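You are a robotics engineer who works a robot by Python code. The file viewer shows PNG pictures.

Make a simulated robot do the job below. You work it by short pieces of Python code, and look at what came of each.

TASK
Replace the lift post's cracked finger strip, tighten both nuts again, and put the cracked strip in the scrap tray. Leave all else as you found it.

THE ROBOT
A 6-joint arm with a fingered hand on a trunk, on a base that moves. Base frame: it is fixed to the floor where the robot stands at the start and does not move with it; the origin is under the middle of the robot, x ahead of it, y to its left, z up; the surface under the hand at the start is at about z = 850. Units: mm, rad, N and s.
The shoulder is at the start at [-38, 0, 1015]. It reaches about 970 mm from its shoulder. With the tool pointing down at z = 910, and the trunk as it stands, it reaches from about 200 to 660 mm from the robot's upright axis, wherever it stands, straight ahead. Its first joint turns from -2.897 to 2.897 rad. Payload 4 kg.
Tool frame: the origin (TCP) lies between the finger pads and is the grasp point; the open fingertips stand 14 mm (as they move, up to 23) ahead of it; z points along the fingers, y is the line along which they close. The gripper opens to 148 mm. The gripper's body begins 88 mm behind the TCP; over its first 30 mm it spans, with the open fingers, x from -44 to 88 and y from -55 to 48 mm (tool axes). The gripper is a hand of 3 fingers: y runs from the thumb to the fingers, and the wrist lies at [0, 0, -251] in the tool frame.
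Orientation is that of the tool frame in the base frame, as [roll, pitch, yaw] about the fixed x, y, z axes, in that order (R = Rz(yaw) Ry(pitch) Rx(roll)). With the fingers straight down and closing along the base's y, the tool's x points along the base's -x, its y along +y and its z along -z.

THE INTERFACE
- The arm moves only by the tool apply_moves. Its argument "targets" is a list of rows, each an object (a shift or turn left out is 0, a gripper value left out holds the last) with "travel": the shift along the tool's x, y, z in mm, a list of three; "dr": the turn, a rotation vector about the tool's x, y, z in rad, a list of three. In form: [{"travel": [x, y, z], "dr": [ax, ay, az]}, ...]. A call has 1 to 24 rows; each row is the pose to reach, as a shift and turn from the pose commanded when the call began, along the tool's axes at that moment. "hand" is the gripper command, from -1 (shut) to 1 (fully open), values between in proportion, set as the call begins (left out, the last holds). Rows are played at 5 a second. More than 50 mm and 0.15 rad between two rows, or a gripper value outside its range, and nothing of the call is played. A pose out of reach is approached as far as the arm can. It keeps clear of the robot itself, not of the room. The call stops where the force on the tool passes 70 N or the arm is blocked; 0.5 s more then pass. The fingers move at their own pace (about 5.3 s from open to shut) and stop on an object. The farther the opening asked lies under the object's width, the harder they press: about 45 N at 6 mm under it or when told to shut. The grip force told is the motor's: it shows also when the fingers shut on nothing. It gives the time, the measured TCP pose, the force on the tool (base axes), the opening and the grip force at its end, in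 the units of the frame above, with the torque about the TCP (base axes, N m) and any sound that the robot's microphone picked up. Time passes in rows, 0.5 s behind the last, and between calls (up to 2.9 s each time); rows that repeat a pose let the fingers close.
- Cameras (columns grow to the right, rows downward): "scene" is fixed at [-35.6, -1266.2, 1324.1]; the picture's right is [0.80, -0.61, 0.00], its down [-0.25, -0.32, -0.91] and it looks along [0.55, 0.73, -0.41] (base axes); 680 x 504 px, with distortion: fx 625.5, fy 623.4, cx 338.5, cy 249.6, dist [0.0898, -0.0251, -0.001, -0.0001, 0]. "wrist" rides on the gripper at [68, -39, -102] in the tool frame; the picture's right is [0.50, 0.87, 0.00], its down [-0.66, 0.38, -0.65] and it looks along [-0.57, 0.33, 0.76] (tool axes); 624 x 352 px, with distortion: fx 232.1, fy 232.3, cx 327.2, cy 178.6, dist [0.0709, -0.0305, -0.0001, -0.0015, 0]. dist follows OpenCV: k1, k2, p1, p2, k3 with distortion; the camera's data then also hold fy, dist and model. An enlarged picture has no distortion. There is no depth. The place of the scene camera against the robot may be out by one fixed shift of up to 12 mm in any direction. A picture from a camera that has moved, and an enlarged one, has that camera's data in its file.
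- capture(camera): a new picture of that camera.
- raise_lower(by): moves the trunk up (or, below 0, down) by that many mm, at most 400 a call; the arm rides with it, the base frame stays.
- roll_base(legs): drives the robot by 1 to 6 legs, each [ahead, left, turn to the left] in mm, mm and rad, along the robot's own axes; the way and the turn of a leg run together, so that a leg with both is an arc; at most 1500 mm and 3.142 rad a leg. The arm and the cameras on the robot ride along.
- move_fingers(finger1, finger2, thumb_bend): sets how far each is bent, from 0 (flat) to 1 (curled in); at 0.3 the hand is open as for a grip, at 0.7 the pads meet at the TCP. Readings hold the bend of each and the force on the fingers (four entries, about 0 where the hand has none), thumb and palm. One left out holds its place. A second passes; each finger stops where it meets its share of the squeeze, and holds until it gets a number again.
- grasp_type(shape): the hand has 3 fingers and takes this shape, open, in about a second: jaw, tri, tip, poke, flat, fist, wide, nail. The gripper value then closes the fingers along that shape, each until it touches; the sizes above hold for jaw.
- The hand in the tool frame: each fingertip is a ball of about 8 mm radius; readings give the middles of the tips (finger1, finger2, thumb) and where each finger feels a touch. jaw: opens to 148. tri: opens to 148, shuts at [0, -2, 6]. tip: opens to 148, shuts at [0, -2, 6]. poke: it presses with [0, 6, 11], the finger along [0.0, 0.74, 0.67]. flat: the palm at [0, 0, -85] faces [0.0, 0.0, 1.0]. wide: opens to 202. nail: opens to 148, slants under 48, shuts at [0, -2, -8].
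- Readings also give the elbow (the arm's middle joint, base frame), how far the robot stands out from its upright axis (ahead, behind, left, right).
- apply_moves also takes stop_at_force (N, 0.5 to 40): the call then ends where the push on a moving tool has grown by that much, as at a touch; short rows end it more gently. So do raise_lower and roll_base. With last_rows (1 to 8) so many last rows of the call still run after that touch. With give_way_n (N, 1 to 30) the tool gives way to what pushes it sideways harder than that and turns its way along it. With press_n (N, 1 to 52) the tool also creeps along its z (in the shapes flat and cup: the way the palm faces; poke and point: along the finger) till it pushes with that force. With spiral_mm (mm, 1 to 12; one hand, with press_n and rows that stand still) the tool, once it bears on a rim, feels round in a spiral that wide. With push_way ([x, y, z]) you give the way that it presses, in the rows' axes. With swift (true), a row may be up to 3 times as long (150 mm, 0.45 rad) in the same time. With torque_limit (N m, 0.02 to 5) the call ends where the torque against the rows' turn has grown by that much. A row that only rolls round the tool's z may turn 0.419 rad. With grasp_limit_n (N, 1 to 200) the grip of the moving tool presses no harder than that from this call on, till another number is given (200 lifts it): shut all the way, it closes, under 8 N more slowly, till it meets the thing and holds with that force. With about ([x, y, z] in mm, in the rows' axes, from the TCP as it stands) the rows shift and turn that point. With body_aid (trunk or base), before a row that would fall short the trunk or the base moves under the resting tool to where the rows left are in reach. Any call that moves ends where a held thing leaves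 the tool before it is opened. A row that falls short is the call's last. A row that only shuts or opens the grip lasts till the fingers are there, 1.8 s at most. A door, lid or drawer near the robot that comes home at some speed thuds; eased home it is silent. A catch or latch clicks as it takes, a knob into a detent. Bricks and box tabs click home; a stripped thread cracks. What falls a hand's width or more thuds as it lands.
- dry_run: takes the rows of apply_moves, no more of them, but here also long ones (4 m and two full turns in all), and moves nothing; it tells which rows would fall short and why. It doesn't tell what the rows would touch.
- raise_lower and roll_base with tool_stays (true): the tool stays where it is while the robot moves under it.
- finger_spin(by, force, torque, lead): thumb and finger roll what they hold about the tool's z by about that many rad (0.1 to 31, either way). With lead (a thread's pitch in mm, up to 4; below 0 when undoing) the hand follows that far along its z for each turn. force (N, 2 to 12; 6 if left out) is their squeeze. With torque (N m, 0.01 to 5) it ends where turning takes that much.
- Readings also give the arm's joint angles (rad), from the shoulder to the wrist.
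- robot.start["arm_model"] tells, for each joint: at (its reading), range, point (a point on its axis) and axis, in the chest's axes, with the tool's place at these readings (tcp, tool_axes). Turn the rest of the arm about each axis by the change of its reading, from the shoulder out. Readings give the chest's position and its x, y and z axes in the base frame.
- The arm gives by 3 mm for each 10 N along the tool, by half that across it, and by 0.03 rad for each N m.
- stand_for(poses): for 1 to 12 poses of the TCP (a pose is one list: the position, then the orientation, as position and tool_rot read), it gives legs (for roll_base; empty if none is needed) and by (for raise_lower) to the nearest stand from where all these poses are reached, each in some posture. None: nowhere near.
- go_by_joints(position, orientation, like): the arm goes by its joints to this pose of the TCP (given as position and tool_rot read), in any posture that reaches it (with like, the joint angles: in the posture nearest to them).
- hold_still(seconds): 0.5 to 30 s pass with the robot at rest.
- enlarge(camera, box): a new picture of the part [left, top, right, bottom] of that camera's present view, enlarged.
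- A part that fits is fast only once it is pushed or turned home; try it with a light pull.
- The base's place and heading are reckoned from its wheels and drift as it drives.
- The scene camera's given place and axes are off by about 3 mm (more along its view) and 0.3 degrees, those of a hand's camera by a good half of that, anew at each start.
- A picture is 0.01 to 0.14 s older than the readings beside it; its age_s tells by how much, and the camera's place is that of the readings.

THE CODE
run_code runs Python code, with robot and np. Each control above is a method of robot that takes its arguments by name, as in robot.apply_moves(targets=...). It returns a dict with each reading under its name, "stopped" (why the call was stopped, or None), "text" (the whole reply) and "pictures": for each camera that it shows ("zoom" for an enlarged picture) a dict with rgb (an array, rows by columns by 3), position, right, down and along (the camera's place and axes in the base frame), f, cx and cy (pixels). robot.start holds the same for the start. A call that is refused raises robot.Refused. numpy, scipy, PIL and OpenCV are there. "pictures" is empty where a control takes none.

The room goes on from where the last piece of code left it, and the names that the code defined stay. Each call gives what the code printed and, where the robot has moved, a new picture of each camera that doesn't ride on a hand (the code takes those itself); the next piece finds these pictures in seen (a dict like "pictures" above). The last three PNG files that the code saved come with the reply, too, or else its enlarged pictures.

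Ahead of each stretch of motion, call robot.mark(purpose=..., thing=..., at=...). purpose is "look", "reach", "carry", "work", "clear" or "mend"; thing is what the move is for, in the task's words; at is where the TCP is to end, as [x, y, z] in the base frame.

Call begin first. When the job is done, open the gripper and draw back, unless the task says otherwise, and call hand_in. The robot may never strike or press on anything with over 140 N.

Request:
begin()

```text
The code runs in /workdir/runs/start0.
time_s: 0.0
position: [329.9, -100.6, 1075.0]
tool_rot: [3.14, 0.0, -3.142]
contact_force: [-0.2, 0.5, 0.6]
torque: [0.02, 0.01, -0.02]
gripper_width: 147.9
grasp_force: 0.1
shape: jaw
bend: [0.3, 0.3, 0.3]
finger forces: [0.0, 0.0, 0.1, 0.1, 0.1, 0.0]
fingertips: [[70.7, 41.2, 5.7], [-70.8, 41.9, 6.4], [-0.1, -81.8, 6.2]]
joint angles: [0.323, -0.176, 0.0, 1.861, 0.063, 1.276, -1.906]
elbow: [7.4, 6.6, 1387.4]
trunk travel left (down, up): [-165.0, 152.0]
robot x, y, heading: [-1.4, 1.6, -0.003]
stands out: [413.0, 314.0, 363.0, 260.0]
chest position: [-66.3, 0.1, 1020.8]
chest axes: [[0.9816, 0.0, -0.1908], [0.0, 1.0, 0.0], [0.1908, 0.0, 0.9816]]
at 0 s; pictures: scene
```

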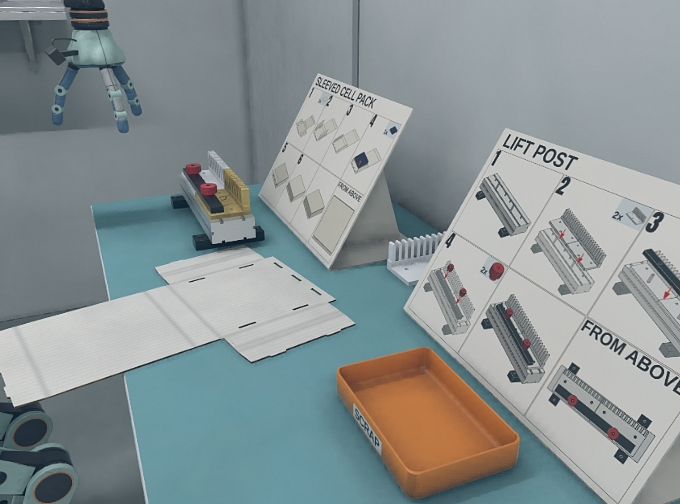

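```python
from PIL import Image
import cv2
def save(p,name): Image.fromarray(p['rgb']).save(name)
print(robot.start.keys())
print(robot.start['arm_model'])
for n,b in [('a',[160,140,280,260]),('b',[400,120,680,330]),('c',[400,280,680,500])]:
    r=robot.enlarge(camera='scene',box=b)
    save(r['pictures']['zoom'],n+'.png'); print({k:v for k,v in r['pictures']['zoom'].items() if k!='rgb'}, r['pictures']['zoom']['rgb'].shape)
```

```text
dict_keys(['stopped', 'text', 'time_s', 'position', 'tool_rot', 'contact_force', 'torque', 'gripper_width', 'grasp_force', 'shape', 'bend', 'finger forces', 'fingertips', 'joint angles', 'elbow', 'trunk travel left (down, up)', 'robot x, y, heading', 'stands out', 'chest position', 'chest axes', 'pictures', 'arm_model'])
{'at': [0.32254, -0.17698, 0.0, 1.86017, 0.06318, 1.27653, -1.90625], 'range': [[-2.86234, 2.86234], [-1.46608, 2.05949], [0.0, 0.0], [0.03491, 2.56563], [-2.86234, 2.86234], [-2.00713, 2.00713], [-3.00197, 3.00197]], 'point': [[30.0, 0.0, -167.5], [30.0, 0.0, 0.0], [11.3, 6.3, 110.6], [3.0, 9.0, 375.2], [111.3, -27.2, 400.6], [332.8, -101.2, 374.2], [346.1, -101.2, 305.5]], 'axis': [[0.0, 0.0, -1.0], [0.317, 0.9484, 0.0], [0.0, 0.0, 0.0], [0.317, 0.9484, 0.0], [0.9424, -0.315, -0.1122], [0.3231, 0.9443, 0.0627], [0.1909, -0.0001, -0.9816]], 'slides': [False, False, False, False, False, False, False], 'tcp': [380.6, -101.2, 128.2], 'tool_axes': [[-0.9816, 0.0, -0.1909], [0.0, 1.0, -0.0001], [0.1909, -0.0001, -0.9816]]}
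{'position': array([  -35.6, -1266.2,  1324.1]), 'right': array([ 0.7954, -0.6061,  0.    ]), 'down': array([-0.2463, -0.3233, -0.9137]), 'along': array([ 0.5538,  0.7267, -0.4064]), 'f': 2641.8, 'cx': 837.4, 'cy': 462.6, 'age_s': 0.037} (507, 680, 3)
{'position': array([  -35.6, -1266.2,  1324.1]), 'right': array([ 0.7954, -0.6061,  0.    ]), 'down': array([-0.2463, -0.3233, -0.9137]), 'along': array([ 0.5538,  0.7267, -0.4064]), 'f': 1509.9, 'cx': -136.7, 'cy': 312.2, 'age_s': 0.037} (507, 680, 3)
{'position': array([  -35.6, -1266.2,  1324.1]), 'right': array([ 0.7954, -0.6061,  0.    ]), 'down': array([-0.2463, -0.3233, -0.9137]), 'along': array([ 0.5538,  0.7267, -0.4064]), 'f': 1453.7, 'cx': -111.6, 'cy': -69.7, 'age_s': 0.037} (507, 680, 3)
at 0 s; pictures: a.png, b.png, c.png
```

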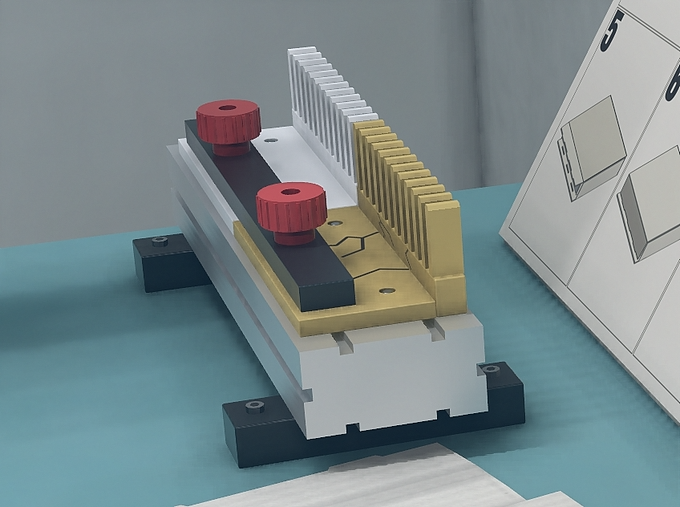

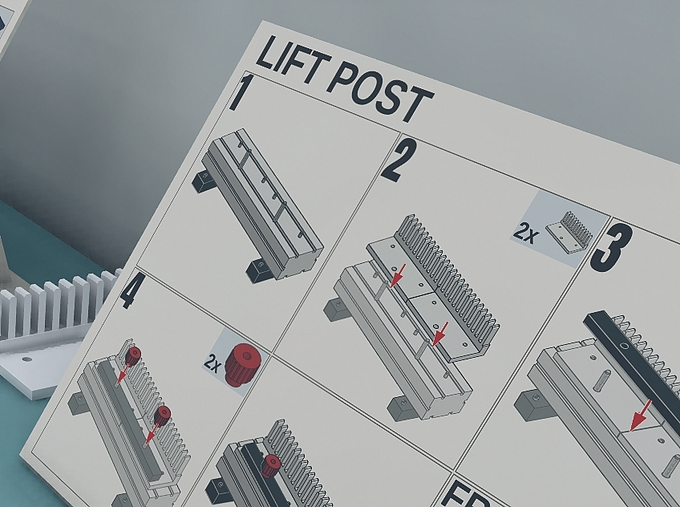

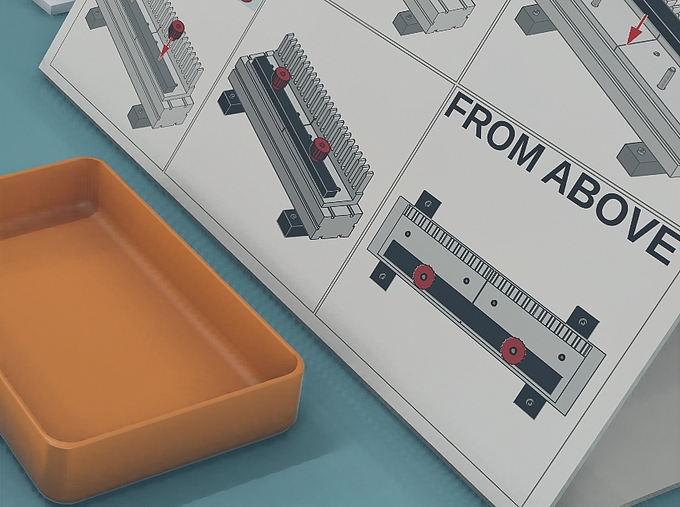

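```python
w=robot.capture(camera='wrist')['pictures']['wrist']
print({k:v for k,v in w.items() if k!='rgb'})
Image.fromarray(w['rgb']).resize((1248,704),Image.LANCZOS).save('a.png')
W0=w
Z={}
for n,b in [('b',[370,215,470,295]),('c',[515,195,625,305])]:
    r=robot.enlarge(camera='scene',box=b)
    Z[n]=r['pictures']['zoom']
    save(r['pictures']['zoom'],n+'.png')
```

```text
{'position': array([ 262.2, -139.8, 1175.8]), 'right': array([-4.992e-01,  8.665e-01, -1.000e-04]), 'down': array([0.6553, 0.3776, 0.6541]), 'along': array([ 0.5669,  0.3265, -0.7563]), 'f': 232.1, 'cx': 327.2, 'cy': 178.6, 'fy': 232.3, 'dist': array([ 0.0709, -0.0305, -0.0001, -0.0015,  0.    ]), 'model': 'radial', 'age_s': 0.041}
at 0 s; pictures: a.png, b.png, c.png
```

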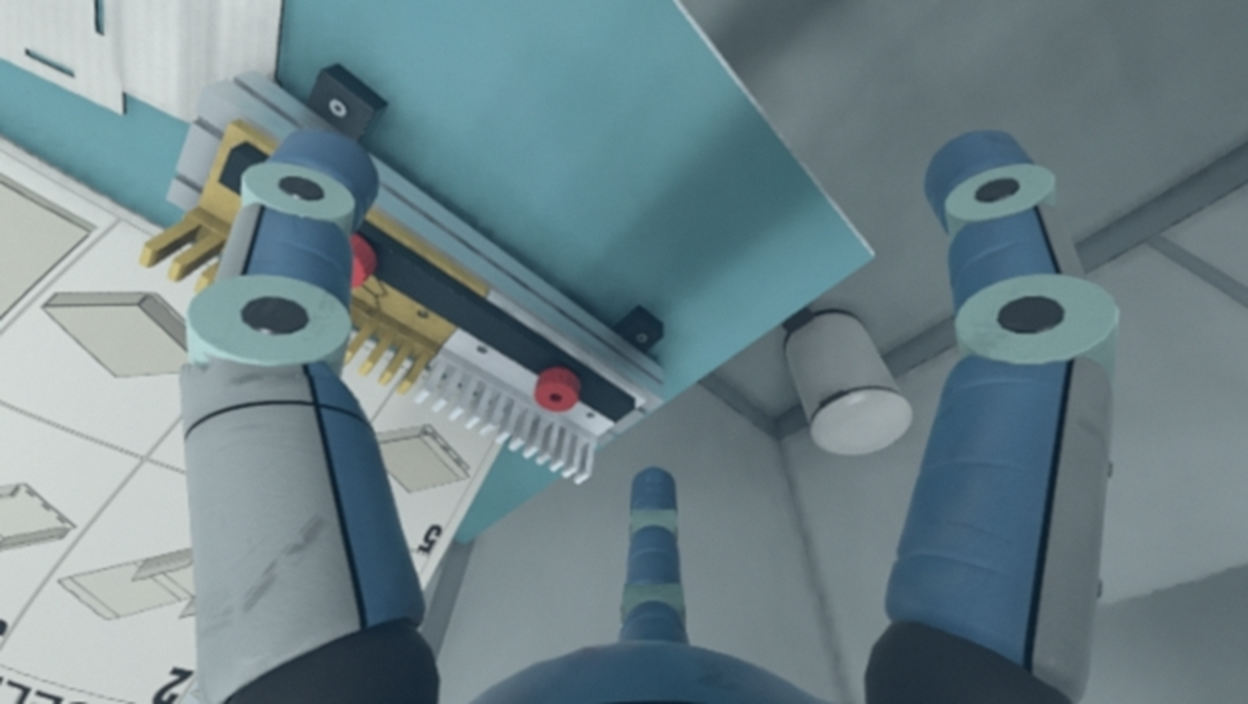

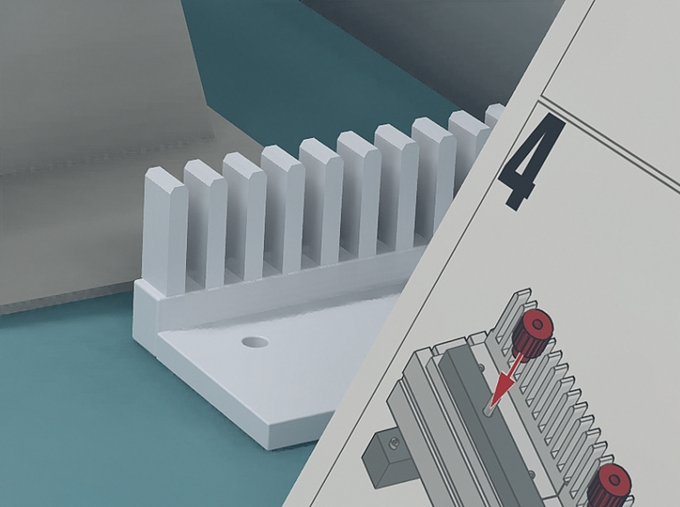

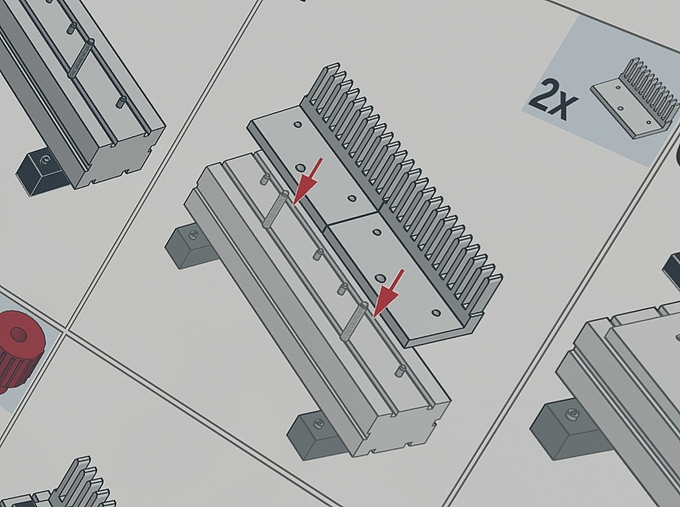

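```python
from scipy.spatial.transform import Rotation as Rot
np.set_printoptions(precision=2,suppress=True,linewidth=150)
def ray(p,uv):
    u,v=uv
    if 'dist' in p and p['dist'] is not None:
        K=np.array([[p['f'],0,p['cx']],[0,p.get('fy',p['f']),p['cy']],[0,0,1]])
        x,y=cv2.undistortPoints(np.array([[[u,v]]],float),K,np.array(p['dist'],float))[0,0]
    else:
        x=(u-p['cx'])/p['f']; y=(v-p['cy'])/p.get('fy',p['f'])
    d=np.array(p['along'])+x*np.array(p['right'])+y*np.array(p['down'])
    return np.array(p['position'],float),d/np.linalg.norm(d)
def onz(p,uv,z):
    o,d=ray(p,uv); return o+d*(z-o[2])/d[2]
def proj(p,P):
    q=np.array(P,float)-np.array(p['position'])
    z=q@np.array(p['along']); x=q@np.array(p['right'])/z; y=q@np.array(p['down'])/z
    if 'dist' in p and p['dist'] is not None:
        k1,k2,p1,p2,k3=p['dist']; r2=x*x+y*y; c=1+k1*r2+k2*r2*r2+k3*r2**3
        x,y=x*c+2*p1*x*y+p2*(r2+2*x*x), y*c+p1*(r2+2*y*y)+2*p2*x*y
    return np.array([p['cx']+p['f']*x,p['cy']+p.get('fy',p['f'])*y]).T
def tri(*obs):
    A=np.zeros((3,3));b=np.zeros(3);rs=[ray(p,uv) for p,uv in obs]
    for o,d in rs:
        M=np.eye(3)-np.outer(d,d);A+=M;b+=M@o
    P=np.linalg.solve(A,b)
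    return P,[round(float(np.linalg.norm(np.cross(P-o,d))),2) for o,d in rs]
def zoom(cam,box,name=None):
    p=robot.enlarge(camera=cam,box=[int(round(b)) for b in box])['pictures']['zoom']
    if name: save(p,name+'.png')
    return p
S0=robot.start['pictures']['scene']
SA=zoom('scene',[160,140,280,260])
WA=zoom('wrist',[200,130,350,250],'a')
WB=zoom('wrist',[60,20,210,140],'b')
WC=zoom('wrist',[160,90,280,200],'c')
print(WA['rgb'].shape)
```

```text
(350, 624, 3)
at 0 s; pictures: a.png, b.png, c.png
```

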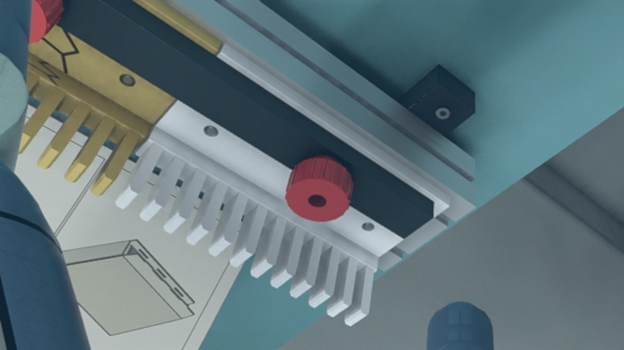

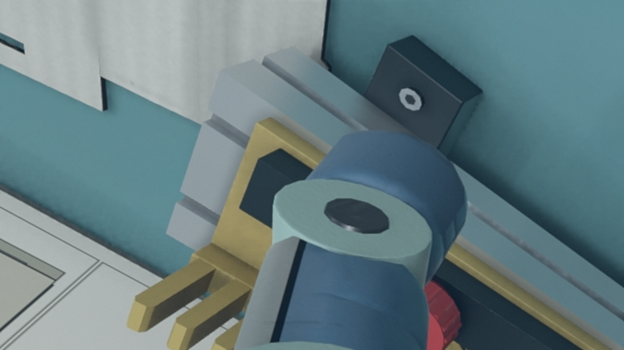

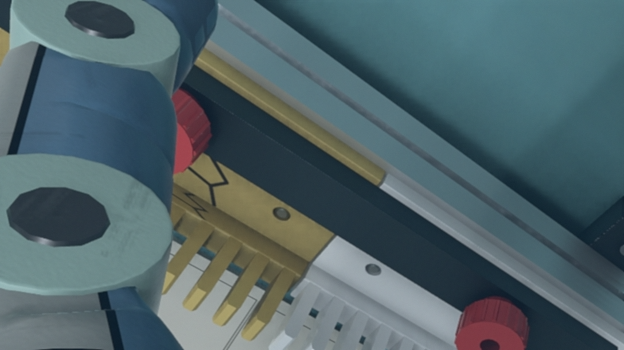

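```python
for n,o in dict(
 nutfar=[(SA,(228,107)),(WA,(317.5,200.5))],
 boltfar=[(SA,(159.5,240)),(WA,(442.5,113))],
 boltnear=[(SA,(255,405)),(WB,(410,99))],
 pinY=[(SA,(335,223)),(WA,(127.5,80))],
 pinWfar=[(SA,(271,140)),(WA,(367.5,226.5))],
 ycorner=[(SA,(300,321)),(WB,(257,123))],
 barcorner=[(SA,(299,288)),(WB,(258,159))],
 barcorner2=[(SA,(355,281)),(WB,(240,207))],
 ymid=[(SA,(234,222)),(WA,(219,54))],
 ytooth=[(SA,(442,203)),(WB,(138,314))],
 ).items():
    print(n,*tri(*o))
for n,uv in dict(tl=(92,206),tr=(146,503)).items(): print(n,onz(S0,uv,850))
print('table corner',tri((S0,(92,206)),(W0,(874/2,254/2))))
for uv in [(269,449),(133,340),(156,357),(318,440)]: print('spare',onz(Z['b'],uv,850))
for uv in [(337,371),(428,346),(521,437),(411,474)]: print('tray',onz(S0,uv,885))
for uv in [(258,196),(331,269),(404,309),(600,503),(405,245)]: print('boards',onz(S0,uv,850))
for uv in [(155,267),(248,247),(355,323),(251,361),(15,405)]: print('card',onz(S0,uv,850))
```

```text
nutfar [488.82 -84.89 956.82] [0.9, 0.9]
boltfar [469.51 -31.14 877.86] [2.29, 2.29]
boltnear [ 411.99 -259.02  876.2 ] [2.06, 2.06]
pinY [ 494.62 -180.82  921.86] [1.22, 1.22]
pinWfar [528.59 -45.08 923.22] [1.27, 1.27]
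ycorner [ 423.93 -285.35  920.69] [1.51, 1.51]
barcorner [ 428.51 -277.94  932.8 ] [1.82, 1.82]
barcorner2 [ 451.49 -283.99  932.19] [1.13, 1.13]
ymid [ 459.03 -148.76  921.62] [2.13, 2.13]
ytooth [ 488.52 -296.73  962.79] [0.21, 0.21]
tl [325.36  92.77 850.  ]
tr [  97.07 -785.99  850.  ]
table corner (array([329.07,  96.58, 848.51]), [2.61, 2.61])
spare [ 612.77 -605.91  850.  ]
spare [ 627.93 -535.09  850.  ]
spare [ 625.84 -546.97  850.  ]
spare [ 626.52 -609.94  850.  ]
tray [ 343.5  -765.79  885.  ]
tray [ 469.31 -792.42  885.  ]
tray [ 424.36 -970.39  885.  ]
tray [ 298.81 -940.89  885.  ]
boards [647.7  -63.41 850.  ]
boards [ 549.45 -476.92  850.  ]
boards [ 554.   -658.31  850.  ]
boards [  445.61 -1049.53   850.  ]
boards [ 723.69 -477.72  850.  ]
card [ 310.66 -284.39  850.  ]
card [ 482.47 -305.83  850.  ]
card [ 467.94 -645.58  850.  ]
card [ 296.96 -638.35  850.  ]
card [  34.26 -547.15  850.  ]
at 0 s; pictures: none, as the robot has not moved
```

```python
H=zoom('scene',[20,0,170,140],'a')
B=zoom('scene',[0,330,170,503],'b')
C=zoom('scene',[290,80,520,320],'c')
th=np.radians(14.2)
U=np.array([np.sin(th),np.cos(th),0]);V=np.array([np.cos(th),-np.sin(th),0]);ZZ=np.array([0,0,1.])
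def uvz(P): return np.array([P@U,P@V,P[2]])
def W(u,v,z): return u*U+v*V+z*ZZ
def onu(p,uv,u):
    o,d=ray(p,uv); return o+d*(u-o@U)/(d@U)
b1=uvz(onz(S0,(331,269),850)); b2=uvz(onz(S0,(404,309),850))
print(b1,uvz(onu(S0,(413,108),b1[0])))
print(b2,uvz(onu(S0,(505,128),b2[0])))
Rpost=np.column_stack([U,V,-ZZ]); Rsp=np.column_stack([-V,U,-ZZ])
def rpy(R): return list(map(float,Rot.from_matrix(R).as_euler('xyz')))
print(np.linalg.det(Rpost),np.linalg.det(Rsp))
for n,P,R in [('nut',[489,-85,955],Rpost),('strip',[505,-235,955],Rpost),('tray',[384,-867,900],Rpost),('spare',W(-368,813,892),Rsp)]:
    r=robot.stand_for(poses=[list(map(float,P))+rpy(R)]); print(n,r['text'] if r else r)
```

```text
[-327.57  649.66  850.  ] [-327.57  797.02 1116.98]
[-502.29  698.56  850.  ] [-502.29  849.35 1115.48]
0.9999999999999999 0.9999999999999999
nut legs: []
by: 0.0
strip legs: [[75.0, 0.0, 0.0]]
by: 0.0
tray legs: [[225.0, -375.0, 0.0]]
by: -100.0
spare legs: [[225.0, -375.0, 0.0]]
by: -100.0
at 0 s; pictures: scene, a.png, b.png, c.png
```

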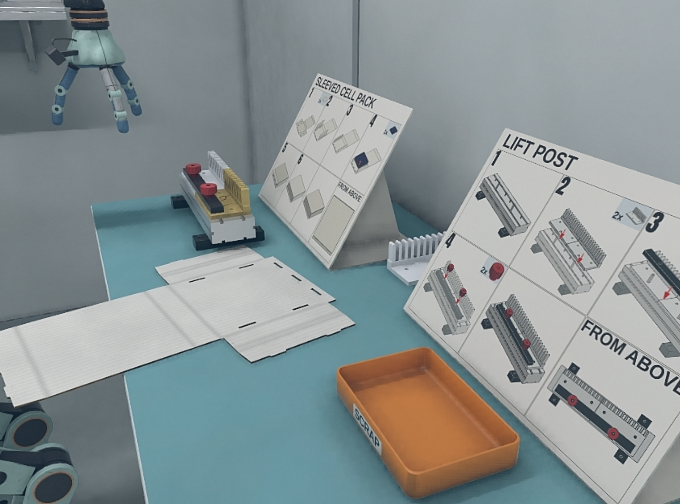

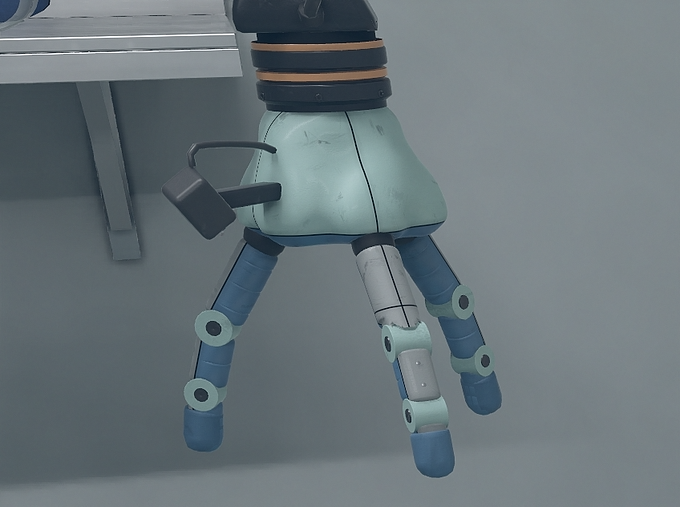

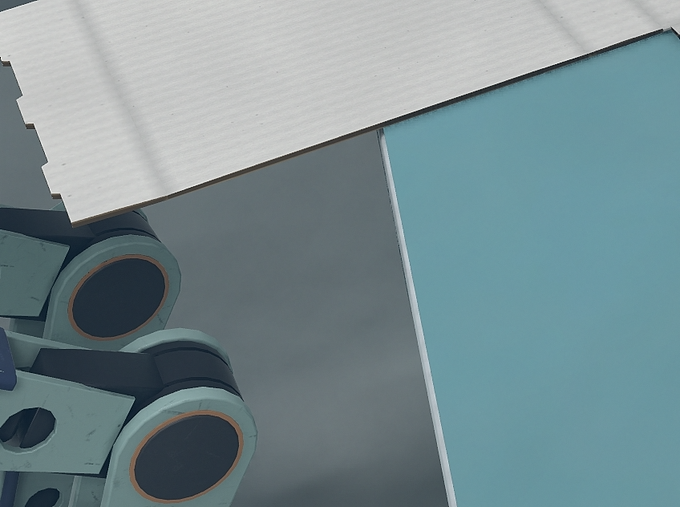

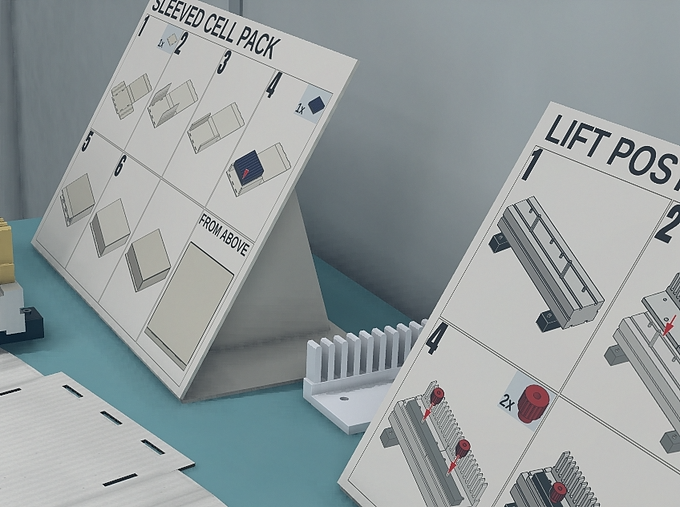

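```python
last=dict(robot.start)
def Rof(r): return Rot.from_euler('xyz',r['tool_rot']).as_matrix()
cmdP=np.array(last['position'],float); cmdR=Rof(last)
def rows_for(path,P0=None,R0=None):
    P0=cmdP if P0 is None else P0; R0=cmdR if R0 is None else R0
    return [dict(travel=list(map(float,R0.T@(np.array(P,float)-P0))),dr=list(map(float,Rot.from_matrix(R0.T@R).as_rotvec()))) for P,R in path]
def dry(path):
    r=robot.dry_run(targets=rows_for(path)); return r['text']
def lean(R,ax,deg): return R@Rot.from_rotvec(np.radians(deg)*np.array(ax,float)).as_matrix()
print(dry([([454,-222,1000],Rpost),([454,-222,955],Rpost),(W(-104,550,955),Rpost),(W(-104,550,1030),Rpost),(W(-60,340,870),Rpost),(W(40,340,870),Rpost)]))
for a in [0,20,30,40]:
    R=lean(Rsp,[0,1,0],-a)
    print(a,uvz(R[:,2]),dry([(W(0,500,1000),R),(W(30,700,892),R),(W(30,760,892),R),(W(30,813,892),R)]))
o1,d1=ray(B,(188,457));o2,d2=ray(B,(118,297))
for y in [50,100,150,200]:
    print(y,o1+d1*(-y-o1[1])/d1[1],o2+d2*(y-o2[1])/d2[1])
for uv in [(73,226),(50,195),(0,65),(380,128)]: print(uvz(onz(B,uv,851)))
for uv in [(155,267),(248,247),(168,285),(110,300),(0,333)]: print('card',uvz(onz(S0,uv,851)))
```

```text
every row is in reach
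fingertips at the last pose, as now bent (base frame): [[397.0, 13.0, 863.0], [362.0, -124.0, 863.0], [260.0, -25.0, 863.0]]
0 [ 0.  0. -1.] would fall short: row 2, 3, 4 (row 2: the arm is stretched; short by 33.0 mm and 0.0 rad; no clear posture reaches the last pose from here; it does with the base 200.0 mm ahead and 0.0 to the left; with body_aid the robot looks for a place from which the rows are in reach)
fingertips at the last pose, as now bent (base frame): [[737.0, -114.0, 885.0], [875.0, -149.0, 886.0], [776.0, -251.0, 886.0]]
20 [-0.    0.34 -0.94] would fall short: row 4 (row 4: the arm is stretched; short by 51.0 mm and 0.0 rad; no clear posture reaches the last pose from here; it does with the base 100.0 mm ahead and 0.0 to the left and the trunk moved by 150.0; it does with the tool turned by [-0.122, -0.506, 0.0] rad about the base axes; with body_aid the robot looks for a place from which the rows are in reach)
fingertips at the last pose, as now bent (base frame): [[743.0, -116.0, 862.0], [873.0, -148.0, 910.0], [778.0, -251.0, 886.0]]
30 [-0.    0.5  -0.87] would fall short: row 4 (row 4: the arm is stretched; short by 9.0 mm and 0.0 rad; the last pose is in reach with the trunk moved by 50.0 mm; with body_aid the robot looks for a place from which the rows are in reach)
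fingertips at the last pose, as now bent (base frame): [[749.0, -117.0, 851.0], [869.0, -147.0, 922.0], [779.0, -251.0, 886.0]]
40 [ 0.    0.64 -0.77] every row is in reach
fingertips at the last pose, as now bent (base frame): [[757.0, -119.0, 841.0], [863.0, -146.0, 933.0], [780.0, -252.0, 887.0]]
50 [116.84 -50.   285.83] [107.87  50.   374.11]
100 [ 110.58 -100.    328.52] [113.32 100.   338.02]
150 [ 104.31 -150.    371.2 ] [118.77 150.   301.93]
200 [  98.04 -200.    413.89] [124.22 200.   265.84]
[-529.41  167.4   851.  ]
[-503.44  158.03  851.  ]
[-387.32  132.75  851.  ]
[-507.64  288.35  851.  ]
card [-201.68  370.73  851.  ]
card [-180.36  542.19  851.  ]
card [-280.26  379.97  851.  ]
card [-296.9   289.67  851.  ]
card [-337.94  142.8   851.  ]
at 0 s; pictures: scene
```

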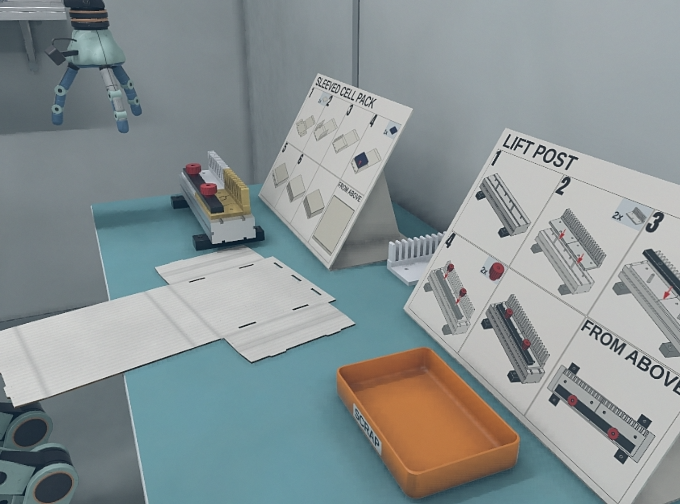

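```python
from scipy.spatial.transform import Slerp
def show(r,extra=()):
    P=np.array(r['position'],float)
    print('t',r['time_s'],'stop:',r['stopped'],'| uvz',uvz(P),'cmd',uvz(cmdP),'rotErr',np.round(Rot.from_matrix(cmdR.T@Rof(r)).as_rotvec(),4).tolist(),'F(uvz)',uvz(np.array(r['contact_force'])),'T',uvz(np.array(r['torque'])),'w',r['gripper_width'],'g',r['grasp_force'])
    print('   tips',r['fingertips'],'ff',r['finger forces'],'q',r['joint angles'])
    std=set(robot.start.keys())
    for k in r:
        if k not in std: print('   ',k,':',r[k])
def sync(r):
    global cmdP,cmdR,last
    last=r; cmdP=np.array(r['position'],float); cmdR=Rof(r)
def plan(wps,step=35,astep=0.12,blend=30,nmin=2,ease=True):
    pts=[(cmdP.copy(),cmdR.copy())]+[(np.array(P,float),R) for P,R in wps]
    X=np.array([p for p,_ in pts]); sl=Slerp(np.arange(len(pts)),Rot.from_matrix([R for _,R in pts]))
    Y=np.column_stack([X,np.arange(len(pts))])
    bl=blend if hasattr(blend,'__len__') else [blend]*len(pts)
    D=[Y[0]]
    for i in range(1,len(Y)-1):
        la=np.linalg.norm(X[i]-X[i-1])+1e-9; lb=np.linalg.norm(X[i+1]-X[i])+1e-9
        a=Y[i]+(Y[i-1]-Y[i])*min(bl[i-1]/la,0.5); b=Y[i]+(Y[i+1]-Y[i])*min(bl[i-1]/lb,0.5)
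        D+=list(np.linspace(D[-1],a,30)[1:])
        D+=[(1-t)**2*a+2*t*(1-t)*Y[i]+t*t*b for t in np.linspace(0,1,30)[1:]]
    D+=list(np.linspace(D[-1],Y[-1],30)[1:]); D=np.array(D); D[:,3]=np.clip(D[:,3],0,len(pts)-1)
    Rs=sl(D[:,3]); ds=np.maximum(np.linalg.norm(np.diff(D[:,:3],axis=0),axis=1)/step,(Rs[:-1].inv()*Rs[1:]).magnitude()/astep)+1e-9
    s=np.r_[0,np.cumsum(ds)]
    n=max(nmin,int(np.ceil(s[-1])))
    while True:
        k=np.arange(n); w=np.minimum(1,np.minimum((k+1)/3,(n-k)/3.5)) if ease else np.ones(n)
        if w.max()/w.sum()*s[-1]<=1.0001: break
        n+=1
    t=np.cumsum(w)/w.sum()*s[-1]
    Q=np.column_stack([np.interp(t,s,D[:,j]) for j in range(4)])
    return [(q[:3],sl(min(q[3],len(pts)-1)).as_matrix()) for q in Q]
def play(path,width=None,quiet=False,**kw):
    global cmdP,cmdR,last
    for i in range(0,len(path),24):
        part=path[i:i+24]; rows=rows_for(part)
        if width is not None and i==0: kw2=dict(kw,hand=float(np.clip(width/74-1,-1,1)))
        else: kw2=kw
        r=robot.apply_moves(targets=rows,**kw2); last=r
        if r['stopped'] or 'press_n' in kw or 'give_way_n' in kw:
            sync(r)
            if r['stopped']: break
        else: cmdP,cmdR=np.array(part[-1][0],float),part[-1][1]
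    if not quiet: show(r)
    return r
def go(wps,width=None,step=35,astep=0.12,blend=30,nmin=2,ease=True,**kw):
    return play(plan(wps,step,astep,blend,nmin,ease),width,**kw)
def mark(p,t,P): robot.mark(purpose=p,thing=t,at=[float(x) for x in P])
def wrist(name=None):
    p=robot.capture(camera='wrist')['pictures']['wrist']
    if name: Image.fromarray(p['rgb']).resize((1248,704),Image.LANCZOS).save(name+'.png')
    return p
N1=np.array([488.8,-84.9,957])
mark('reach','first nut',N1)
r=robot.grasp_type(shape='tip'); show(r)
r=go([(N1+[0,0,45],Rpost)],width=52)
print(r['text'])
W1=wrist('a')
```

```text
t 0.9 stop: None | uvz [ -16.6  344.5 1075. ] cmd [ -16.6  344.5 1075. ] rotErr [0.0, 0.0, 0.0] F(uvz) [-0.61 -0.77  0.1 ] T [0.01 0.01 0.  ] w 147.9 g 0.0
   tips [[70.7, 41.2, 5.7], [-70.8, 41.9, 6.4], [-0.1, -81.8, 6.2]] ff [0.0, 0.0, 0.0, 0.0, 0.1, 0.1] q [0.323, -0.176, 0.0, 1.861, 0.063, 1.276, -1.906]
t 4.8 stop: None | uvz [  37.65  495.71 1002.1 ] cmd [  37.6   494.69 1002.  ] rotErr [-0.0026, -0.003, -0.0] F(uvz) [-0.22 -2.11  0.1 ] T [-0.01 -0.02  0.  ] w 52.1 g 0.0
   tips [[28.4, 17.7, 6.2], [-29.7, 17.4, 6.2], [0.6, -34.1, 5.8]] ff [0.0, 0.0, 0.1, 0.0, 0.0, 0.0] q [0.176, 0.262, 0.0, 1.475, 0.031, 1.215, 0.065]
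    joints allow a turn about the tool's z of : [2.793, -2.967]
time_s: 4.8
position: [489.8, -85.1, 1002.1]
tool_rot: [3.139, 0.003, 1.323]
contact_force: [-2.1, 0.3, 0.1]
torque: [-0.02, -0.01, 0.0]
gripper_width: 52.1
grasp_force: 0.0
shape: tip
bend: [0.56, 0.56, 0.56]
finger forces: [0.0, 0.0, 0.1, 0.0, 0.0, 0.0]
fingertips: [[28.4, 17.7, 6.2], [-29.7, 17.4, 6.2], [0.6, -34.1, 5.8]]
joint angles: [0.176, 0.262, 0.0, 1.475, 0.031, 1.215, 0.065]
elbow: [157.7, -24.7, 1336.6]
joints allow a turn about the tool's z of: [2.793, -2.967]
trunk travel left (down, up): [-165.0, 152.0]
robot x, y, heading: [-1.4, 1.6, -0.003]
stands out: [546.0, 314.0, 364.0, 260.0]
chest position: [-66.5, 0.1, 1020.8]
chest axes: [[0.9817, 0.0, -0.1907], [0.0, 1.0, 0.0], [0.1907, 0.0, 0.9817]]
at 5 s; pictures: scene, a.png
```

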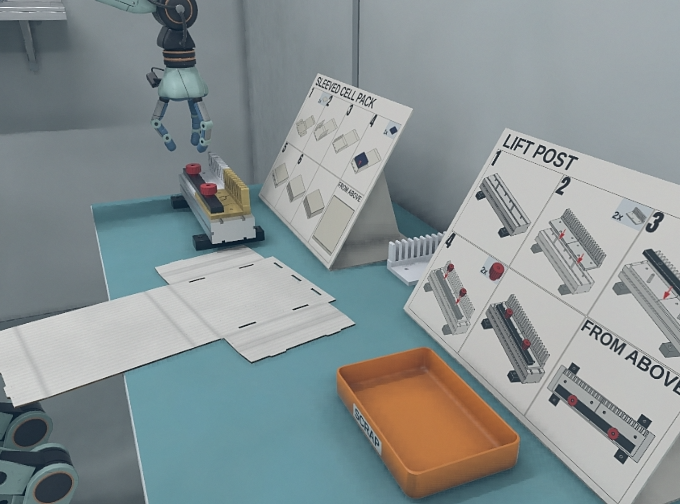

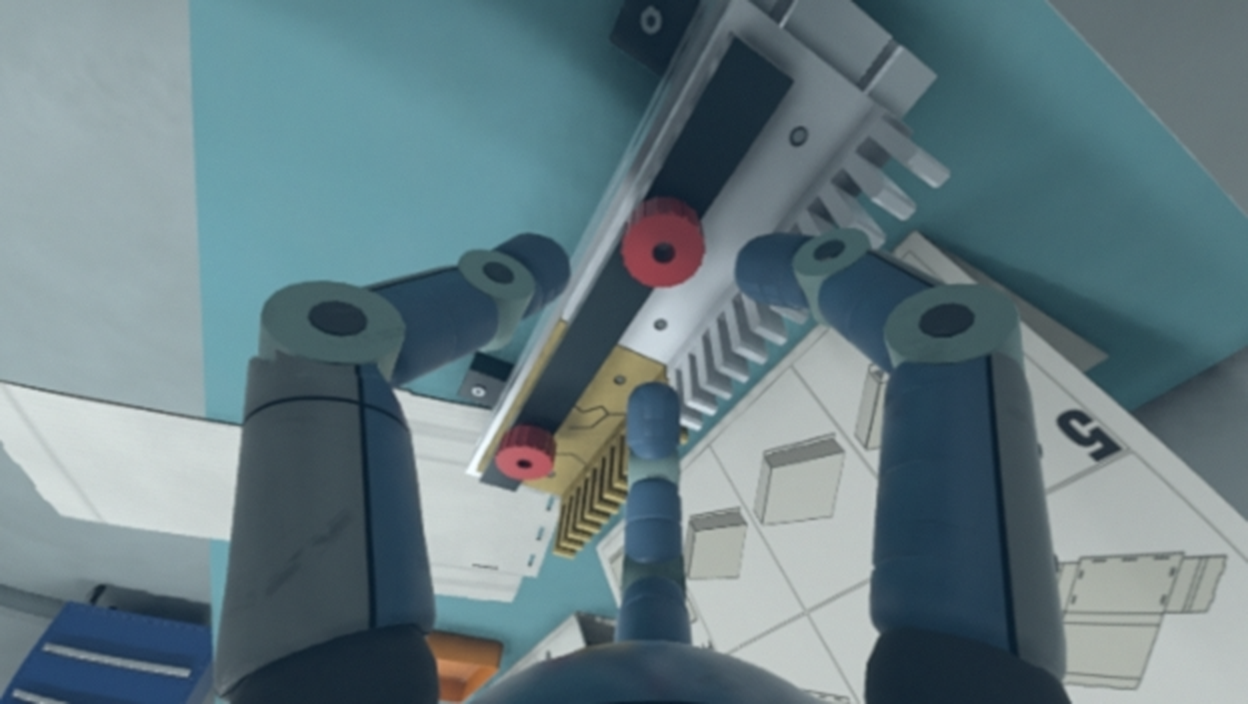

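```python
W1a=zoom('wrist',[290,50,420,170],'a')
W1b=zoom('wrist',[230,150,350,260],'b')
S1=zoom('scene',[130,100,250,200],'c')
```

```text
at 5 s; pictures: a.png, b.png, c.png
```

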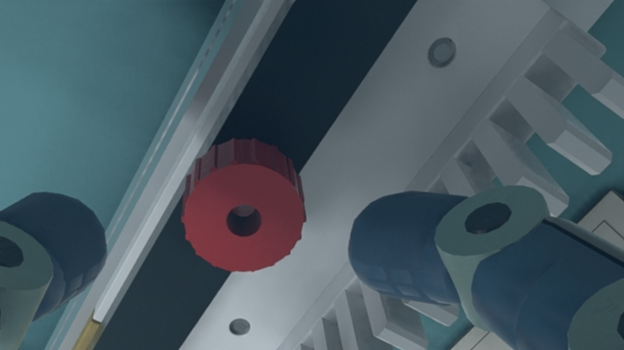

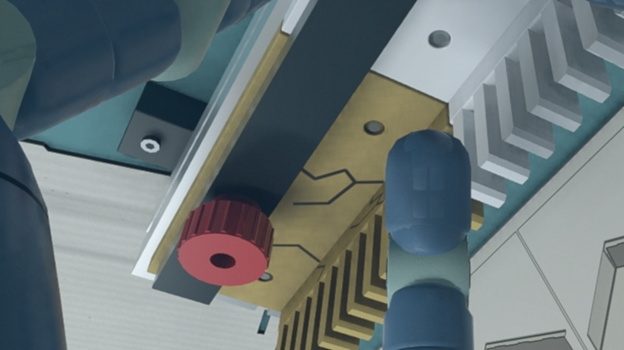

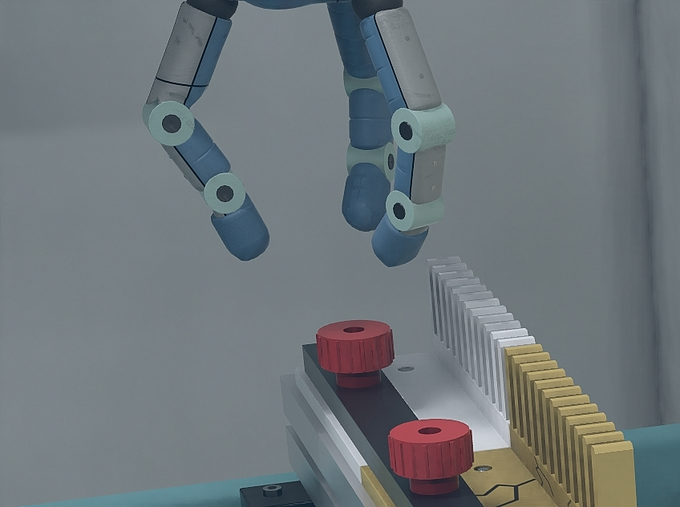

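```python
from scipy.optimize import least_squares
def is_scene(p): return np.linalg.norm(np.array(p['position'])-np.array(S0['position']))<60
CAL=np.zeros(12)
def cor(p,c=None):
    c=CAL if c is None else c
    x=c[:6] if is_scene(p) else c[6:12]
    M=np.column_stack([p['right'],p['down'],p['along']]); M2=M@Rot.from_rotvec(x[3:]).as_matrix()
    q=dict(p); q['position']=np.array(p['position'])+M@x[:3]; q['right'],q['down'],q['along']=M2.T
    return q
def tipw(r,i): return np.array(r['position'])+Rof(r)@np.array(r['fingertips'][i])
r1=last; r0=robot.start
LM=dict(
 nutfar=[(SA,(228,107)),(S1,(354,329.5)),(WA,(317.5,200.5)),(W1a,(244,220.5))],
 nutnear=[(SA,(290,191.5)),(S1,(429.5,430.5)),(W1b,(223,260.5))],
 boltfar=[(SA,(159.5,240)),(WA,(442.5,113)),(W1,(650.5/2-.25,19.5/2-.25))],
 boltnear=[(SA,(255,405)),(WB,(410,99)),(W1b,(150,145.5))],
 pinY=[(SA,(335,223)),(S1,(482,468)),(WA,(127.5,80)),(W1b,(373.5,127.5))],
 pinWnear=[(WA,(211,131)),(W1b,(440,39)),(W1a,(240,326.5))],
 pinWfar=[(SA,(271,140)),(S1,(405.5,368.5)),(WA,(367.5,226.5)),(W1a,(441.5,52))],
 pinYnear=[(SA,(387,290.5)),(W1b,(264.5,276))],
 barcorner=[(SA,(299,288)),(WB,(258,159)),(W1b,(152.5,288))],
 barcorner2=[(SA,(355,281)),(WB,(240,207)),(W1b,(209.5,304))],
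 ymid=[(SA,(234,222)),(WA,(219,54)),(W1b,(291.5,36))],
)
KN=[(S1,(246,238),tipw(r1,2)),(S1,(395,244),tipw(r1,1)),(S1,(365,209),tipw(r1,0)),
    (W1a,(394,248),tipw(r1,0)),(W1a,(61,246),tipw(r1,2)),(W1b,(427.5,169),tipw(r1,1)),
    (H,(204,433),tipw(r0,0)),(H,(435,458),tipw(r0,2)),(H,(483,397),tipw(r0,1))]
def BA(verbose=True):
    global CAL,PT
    names=list(LM)
    x0=np.r_[CAL,np.concatenate([tri(*[(cor(p),uv) for p,uv in LM[n]])[0] for n in names])]
    sig=np.r_[[7]*3,[.005]*3,[1.7]*3,[.003]*3]
    def e(p,uv,P,c):
        q=cor(p,c); d=(P-q['position'])@q['along']; return (proj(q,P)-uv)*d/p['f']
    def res(x):
        out=[x[:12]/sig]
        for i,n in enumerate(names):
            for p,uv in LM[n]: out.append(e(p,uv,x[12+3*i:15+3*i],x)/0.4)
        for p,uv,P in KN: out.append(e(p,uv,P,x)/0.7)
        return np.concatenate(out)
    s=least_squares(res,x0,loss='soft_l1',x_scale=np.r_[sig,np.ones(3*len(names))])
    CAL=s.x[:12]; PT={n:s.x[12+3*i:15+3*i] for i,n in enumerate(names)}
    if verbose:
        print(np.round(CAL,4).tolist(),'rms',np.sqrt(np.mean(s.fun**2)))
        for n in names: print(n,uvz(PT[n]),[round(float(np.linalg.norm(e(p,uv,PT[n],CAL))),2) for p,uv in LM[n]])
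        print([np.round(e(p,uv,P,CAL),1).tolist() for p,uv,P in KN])
BA()
z=PT['nutfar'][2]
print([np.linalg.norm(onz(cor(W1a),uv,z)-PT['nutfar']) for uv in [(183,219),(304,222),(244,164),(244,271),(227,220),(261,221)]])
def onvert(p,uv,P):
    o,d=ray(cor(p),uv); t=((P-o)[:2]@d[:2])/(d[:2]@d[:2]); return o+t*d
dcam=(PT['nutnear']-S0['position'])*[1,1,0]; dcam/=np.linalg.norm(dcam)
print(onvert(S1,(432,448),PT['nutnear']-15*dcam),onvert(S1,(433,479),PT['nutnear']-15*dcam),onvert(S1,(434,495),PT['nutnear']-9*dcam))
```

```text
[0.9808, 1.1831, 5.1665, 0.0009, 0.0029, -0.003, -0.346, -0.9158, -1.0384, 0.0014, -0.0023, -0.0] rms 0.8773183293392027
nutfar [ 38.01 499.27 953.34] [0.31, 0.05, 0.46, 0.11]
nutnear [-104.69  498.66  953.4 ] [0.22, 0.09, 0.27]
boltfar [ 85.64 466.61 874.06] [0.18, 0.55, 0.61]
boltnear [-153.06  465.81  874.48] [0.2, 0.2, 0.29]
pinY [-55.65 527.51 919.43] [0.3, 0.19, 0.18, 0.14]
pinWnear [-11.94 528.03 918.96] [0.01, 0.09, 0.1]
pinWfar [ 87.08 528.11 919.54] [0.18, 0.14, 0.34, 0.29]
pinYnear [-154.56  527.32  919.35] [0.13, 0.13]
barcorner [-167.6   486.91  930.91] [0.38, 0.07, 0.33]
barcorner2 [-167.78  510.56  930.47] [0.25, 0.44, 0.18]
ymid [-32.88 486.28 918.39] [1.34, 0.16, 2.07]
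[[1.4, -1.1], [-0.1, -1.1], [0.3, -0.4], [0.4, 0.3], [0.2, -0.8], [0.4, -0.5], [0.0, -0.1], [-0.4, 1.3], [-0.9, 1.2]]
[np.float64(14.494588496306521), np.float64(14.521063533978674), np.float64(14.125603851921184), np.float64(14.209533903489394), np.float64(3.961821851020976), np.float64(4.19345044975059)]
[ 451.68 -237.54  951.42] [ 451.16 -237.3   939.5 ] [ 453.61 -231.82  931.25]
at 5 s; pictures: none, as the robot has not moved
```

```python
print(uvz(tri((WA,(317.5,200.5)),(W1a,(244,220.5)))[0]))
N1=W(38.0,498.2,953)
mark('reach','first nut',N1)
r=go([(N1+[0,0,20],Rpost),(N1,Rpost)],width=40,step=14)
r=play([(cmdP,cmdR)]*3,width=20,grasp_limit_n=8)
def circ(r):
    T=np.array([uvz(tipw(r,i)) for i in range(3)])
    A=np.c_[2*T[:,:2],np.ones(3)]; s=np.linalg.solve(A,(T[:,:2]**2).sum(1))
    return s[:2],np.sqrt(s[2]+s[:2]@s[:2]),T[:,2]
print(circ(r)); print(r['text'])
W2=zoom('wrist',[260,110,400,220],'a'); S2=zoom('scene',[150,130,250,210],'b')
```

```text
[ 38.64 499.27 954.83]
t 6.3 stop: None | uvz [ 37.78 499.49 951.8 ] cmd [ 38.  498.2 953. ] rotErr [-0.0036, -0.005, -0.001] F(uvz) [ 0.56 -0.24  0.4 ] T [ 0.    0.02 -0.02] w 39.9 g 0.0
   tips [[24.4, 13.3, 5.3], [-24.2, 13.4, 5.8], [-0.2, -28.4, 5.9]] ff [0.0, 0.0, 0.0, 0.1, 0.0, 0.0] q [0.173, 0.309, 0.0, 1.543, 0.033, 1.096, 0.061]
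    joints allow a turn about the tool's z of : [2.967, -2.967]
t 7.7 stop: None | uvz [ 37.93 499.66 951.9 ] cmd [ 38.  498.2 953. ] rotErr [-0.0036, -0.005, -0.001] F(uvz) [0.75 0.12 0.  ] T [-0.03 -0.04  0.  ] w 26.8 g 6.0
   tips [[18.9, 11.4, 6.3], [-16.1, 9.6, 6.0], [0.0, -21.5, 5.1]] ff [6.1, 4.9, 0.0, 0.0, 3.6, 0.0] q [0.173, 0.309, 0.0, 1.545, 0.033, 1.096, 0.061]
    mean force : [0.3, 0.08, 0.19]
    touch : [[13.5, 6.7, 5.5], [-12.8, 6.8, 6.0], [1.1, -16.2, 4.8]]
    joints allow a turn about the tool's z of : [2.967, -2.967]
(array([ 39.88, 498.92]), np.float64(20.836665624872516), array([945.55, 946.02, 946.72]))
time_s: 7.7
position: [493.7, -85.8, 951.9]
tool_rot: [3.138, 0.005, 1.324]
contact_force: [0.3, 0.7, 0.0]
mean force: [0.3, 0.08, 0.19]
torque: [-0.05, -0.02, 0.0]
gripper_width: 26.8
grasp_force: 6.0
shape: tip
bend: [0.63, 0.64, 0.62]
finger forces: [6.1, 4.9, 0.0, 0.0, 3.6, 0.0]
fingertips: [[18.9, 11.4, 6.3], [-16.1, 9.6, 6.0], [0.0, -21.5, 5.1]]
touch: [[13.5, 6.7, 5.5], [-12.8, 6.8, 6.0], [1.1, -16.2, 4.8]]
joint angles: [0.173, 0.309, 0.0, 1.545, 0.033, 1.096, 0.061]
elbow: [173.6, -28.8, 1325.8]
joints allow a turn about the tool's z of: [2.967, -2.967]
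trunk travel left (down, up): [-165.0, 152.0]
robot x, y, heading: [-1.4, 1.6, -0.003]
stands out: [544.0, 314.0, 364.0, 260.0]
chest position: [-66.2, 0.1, 1020.8]
chest axes: [[0.9816, 0.0, -0.1909], [0.0, 1.0, 0.0], [0.1909, 0.0, 0.9816]]
at 8 s; pictures: scene, a.png, b.png
```

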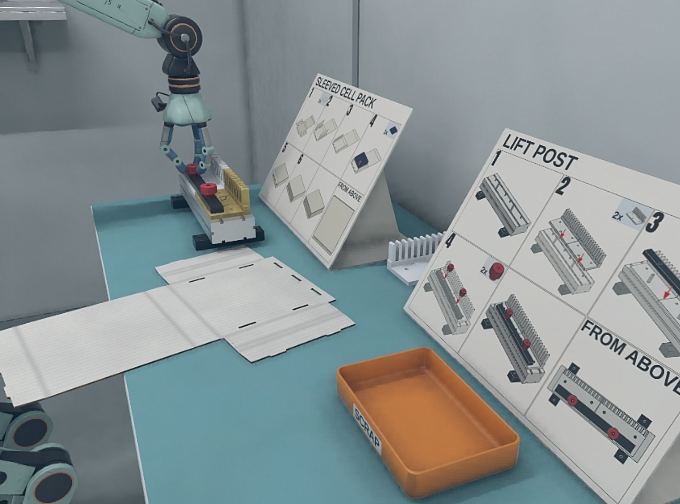

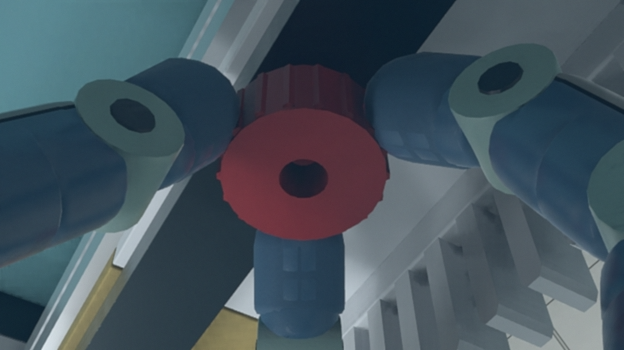

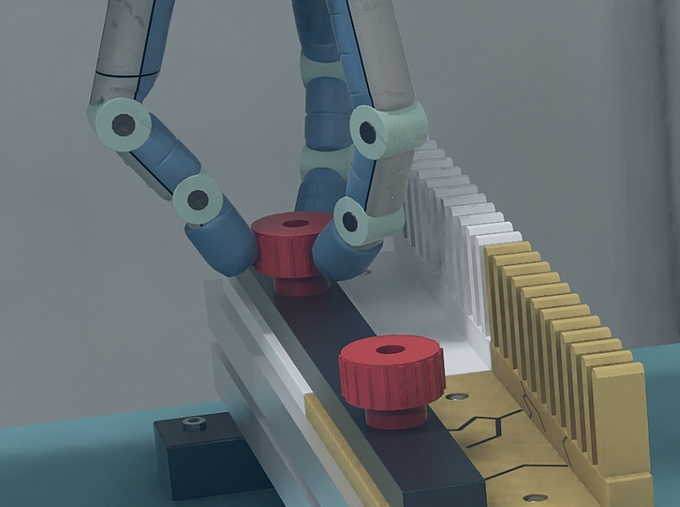

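```python
LM['nutfar']+=[(W2,(303.5,179))]
mark('work','first nut',W(39,499,970))
r=play([(W(39.0,497.7,955.5),Rpost)],width=31,grasp_limit_n=200)
r=robot.finger_spin(by=-6.28,force=10,torque=1.5,lead=-1.25); print(r['text']); last=r; show(r)
W3=zoom('wrist',[260,110,400,220],'a'); S3=zoom('scene',[150,130,250,210],'b')
```

```text
t 8.4 stop: None | uvz [ 39.16 498.42 954.3 ] cmd [ 39.  497.7 955.5] rotErr [-0.0036, -0.005, -0.001] F(uvz) [-0.78  0.2   0.1 ] T [-0.03 -0.    0.03] w 30.3 g 0.1
   tips [[20.5, 12.7, 5.9], [-19.5, 11.2, 6.2], [0.4, -22.8, 5.7]] ff [0.0, 0.4, 0.1, 0.1, 0.1, 0.0] q [0.171, 0.305, 0.0, 1.543, 0.031, 1.101, 0.065]
    touch : [None, [-12.8, 7.8, 5.9], None]
    joints allow a turn about the tool's z of : [2.793, -2.967]
time_s: 37.9
position: [494.2, -84.9, 955.6]
tool_rot: [3.136, 0.0, 1.32]
contact_force: [-0.6, 0.3, -0.2]
mean force: [-0.54, 0.68, -0.14]
torque: [-0.01, 0.02, -0.02]
gripper_width: 34.4
grasp_force: 0.0
shape: tip
bend: [0.61, 0.6, 0.61]
finger forces: [0.0, 0.0, 0.0, 0.1, 0.1, 0.0]
fingertips: [[22.3, 12.8, 6.7], [-22.6, 12.9, 6.1], [0.0, -25.8, 6.4]]
joint angles: [0.171, 0.307, 0.0, 1.536, 0.033, 1.105, 0.068]
elbow: [168.5, -26.6, 1324.3]
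trunk travel left (down, up): [-165.0, 152.0]
robot x, y, heading: [-1.4, 1.6, -0.003]
stands out: [547.0, 314.0, 363.0, 260.0]
chest position: [-66.3, 0.1, 1020.8]
chest axes: [[0.9816, 0.0, -0.1908], [0.0, 1.0, 0.0], [0.1908, 0.0, 0.9816]]
fingers rolled: -6.283
strokes: 4
t 37.9 stop: None | uvz [ 38.92 499.93 955.6 ] cmd [ 39.  497.7 955.5] rotErr [-0.0056, -0.0, 0.003] F(uvz) [ 0.14 -0.66 -0.2 ] T [ 0.02 -0.01 -0.02] w 34.4 g 0.0
   tips [[22.3, 12.8, 6.7], [-22.6, 12.9, 6.1], [0.0, -25.8, 6.4]] ff [0.0, 0.0, 0.0, 0.1, 0.1, 0.0] q [0.171, 0.307, 0.0, 1.536, 0.033, 1.105, 0.068]
    mean force : [-0.54, 0.68, -0.14]
    fingers rolled : -6.283
    strokes : 4
at 38 s; pictures: scene, a.png, b.png
```

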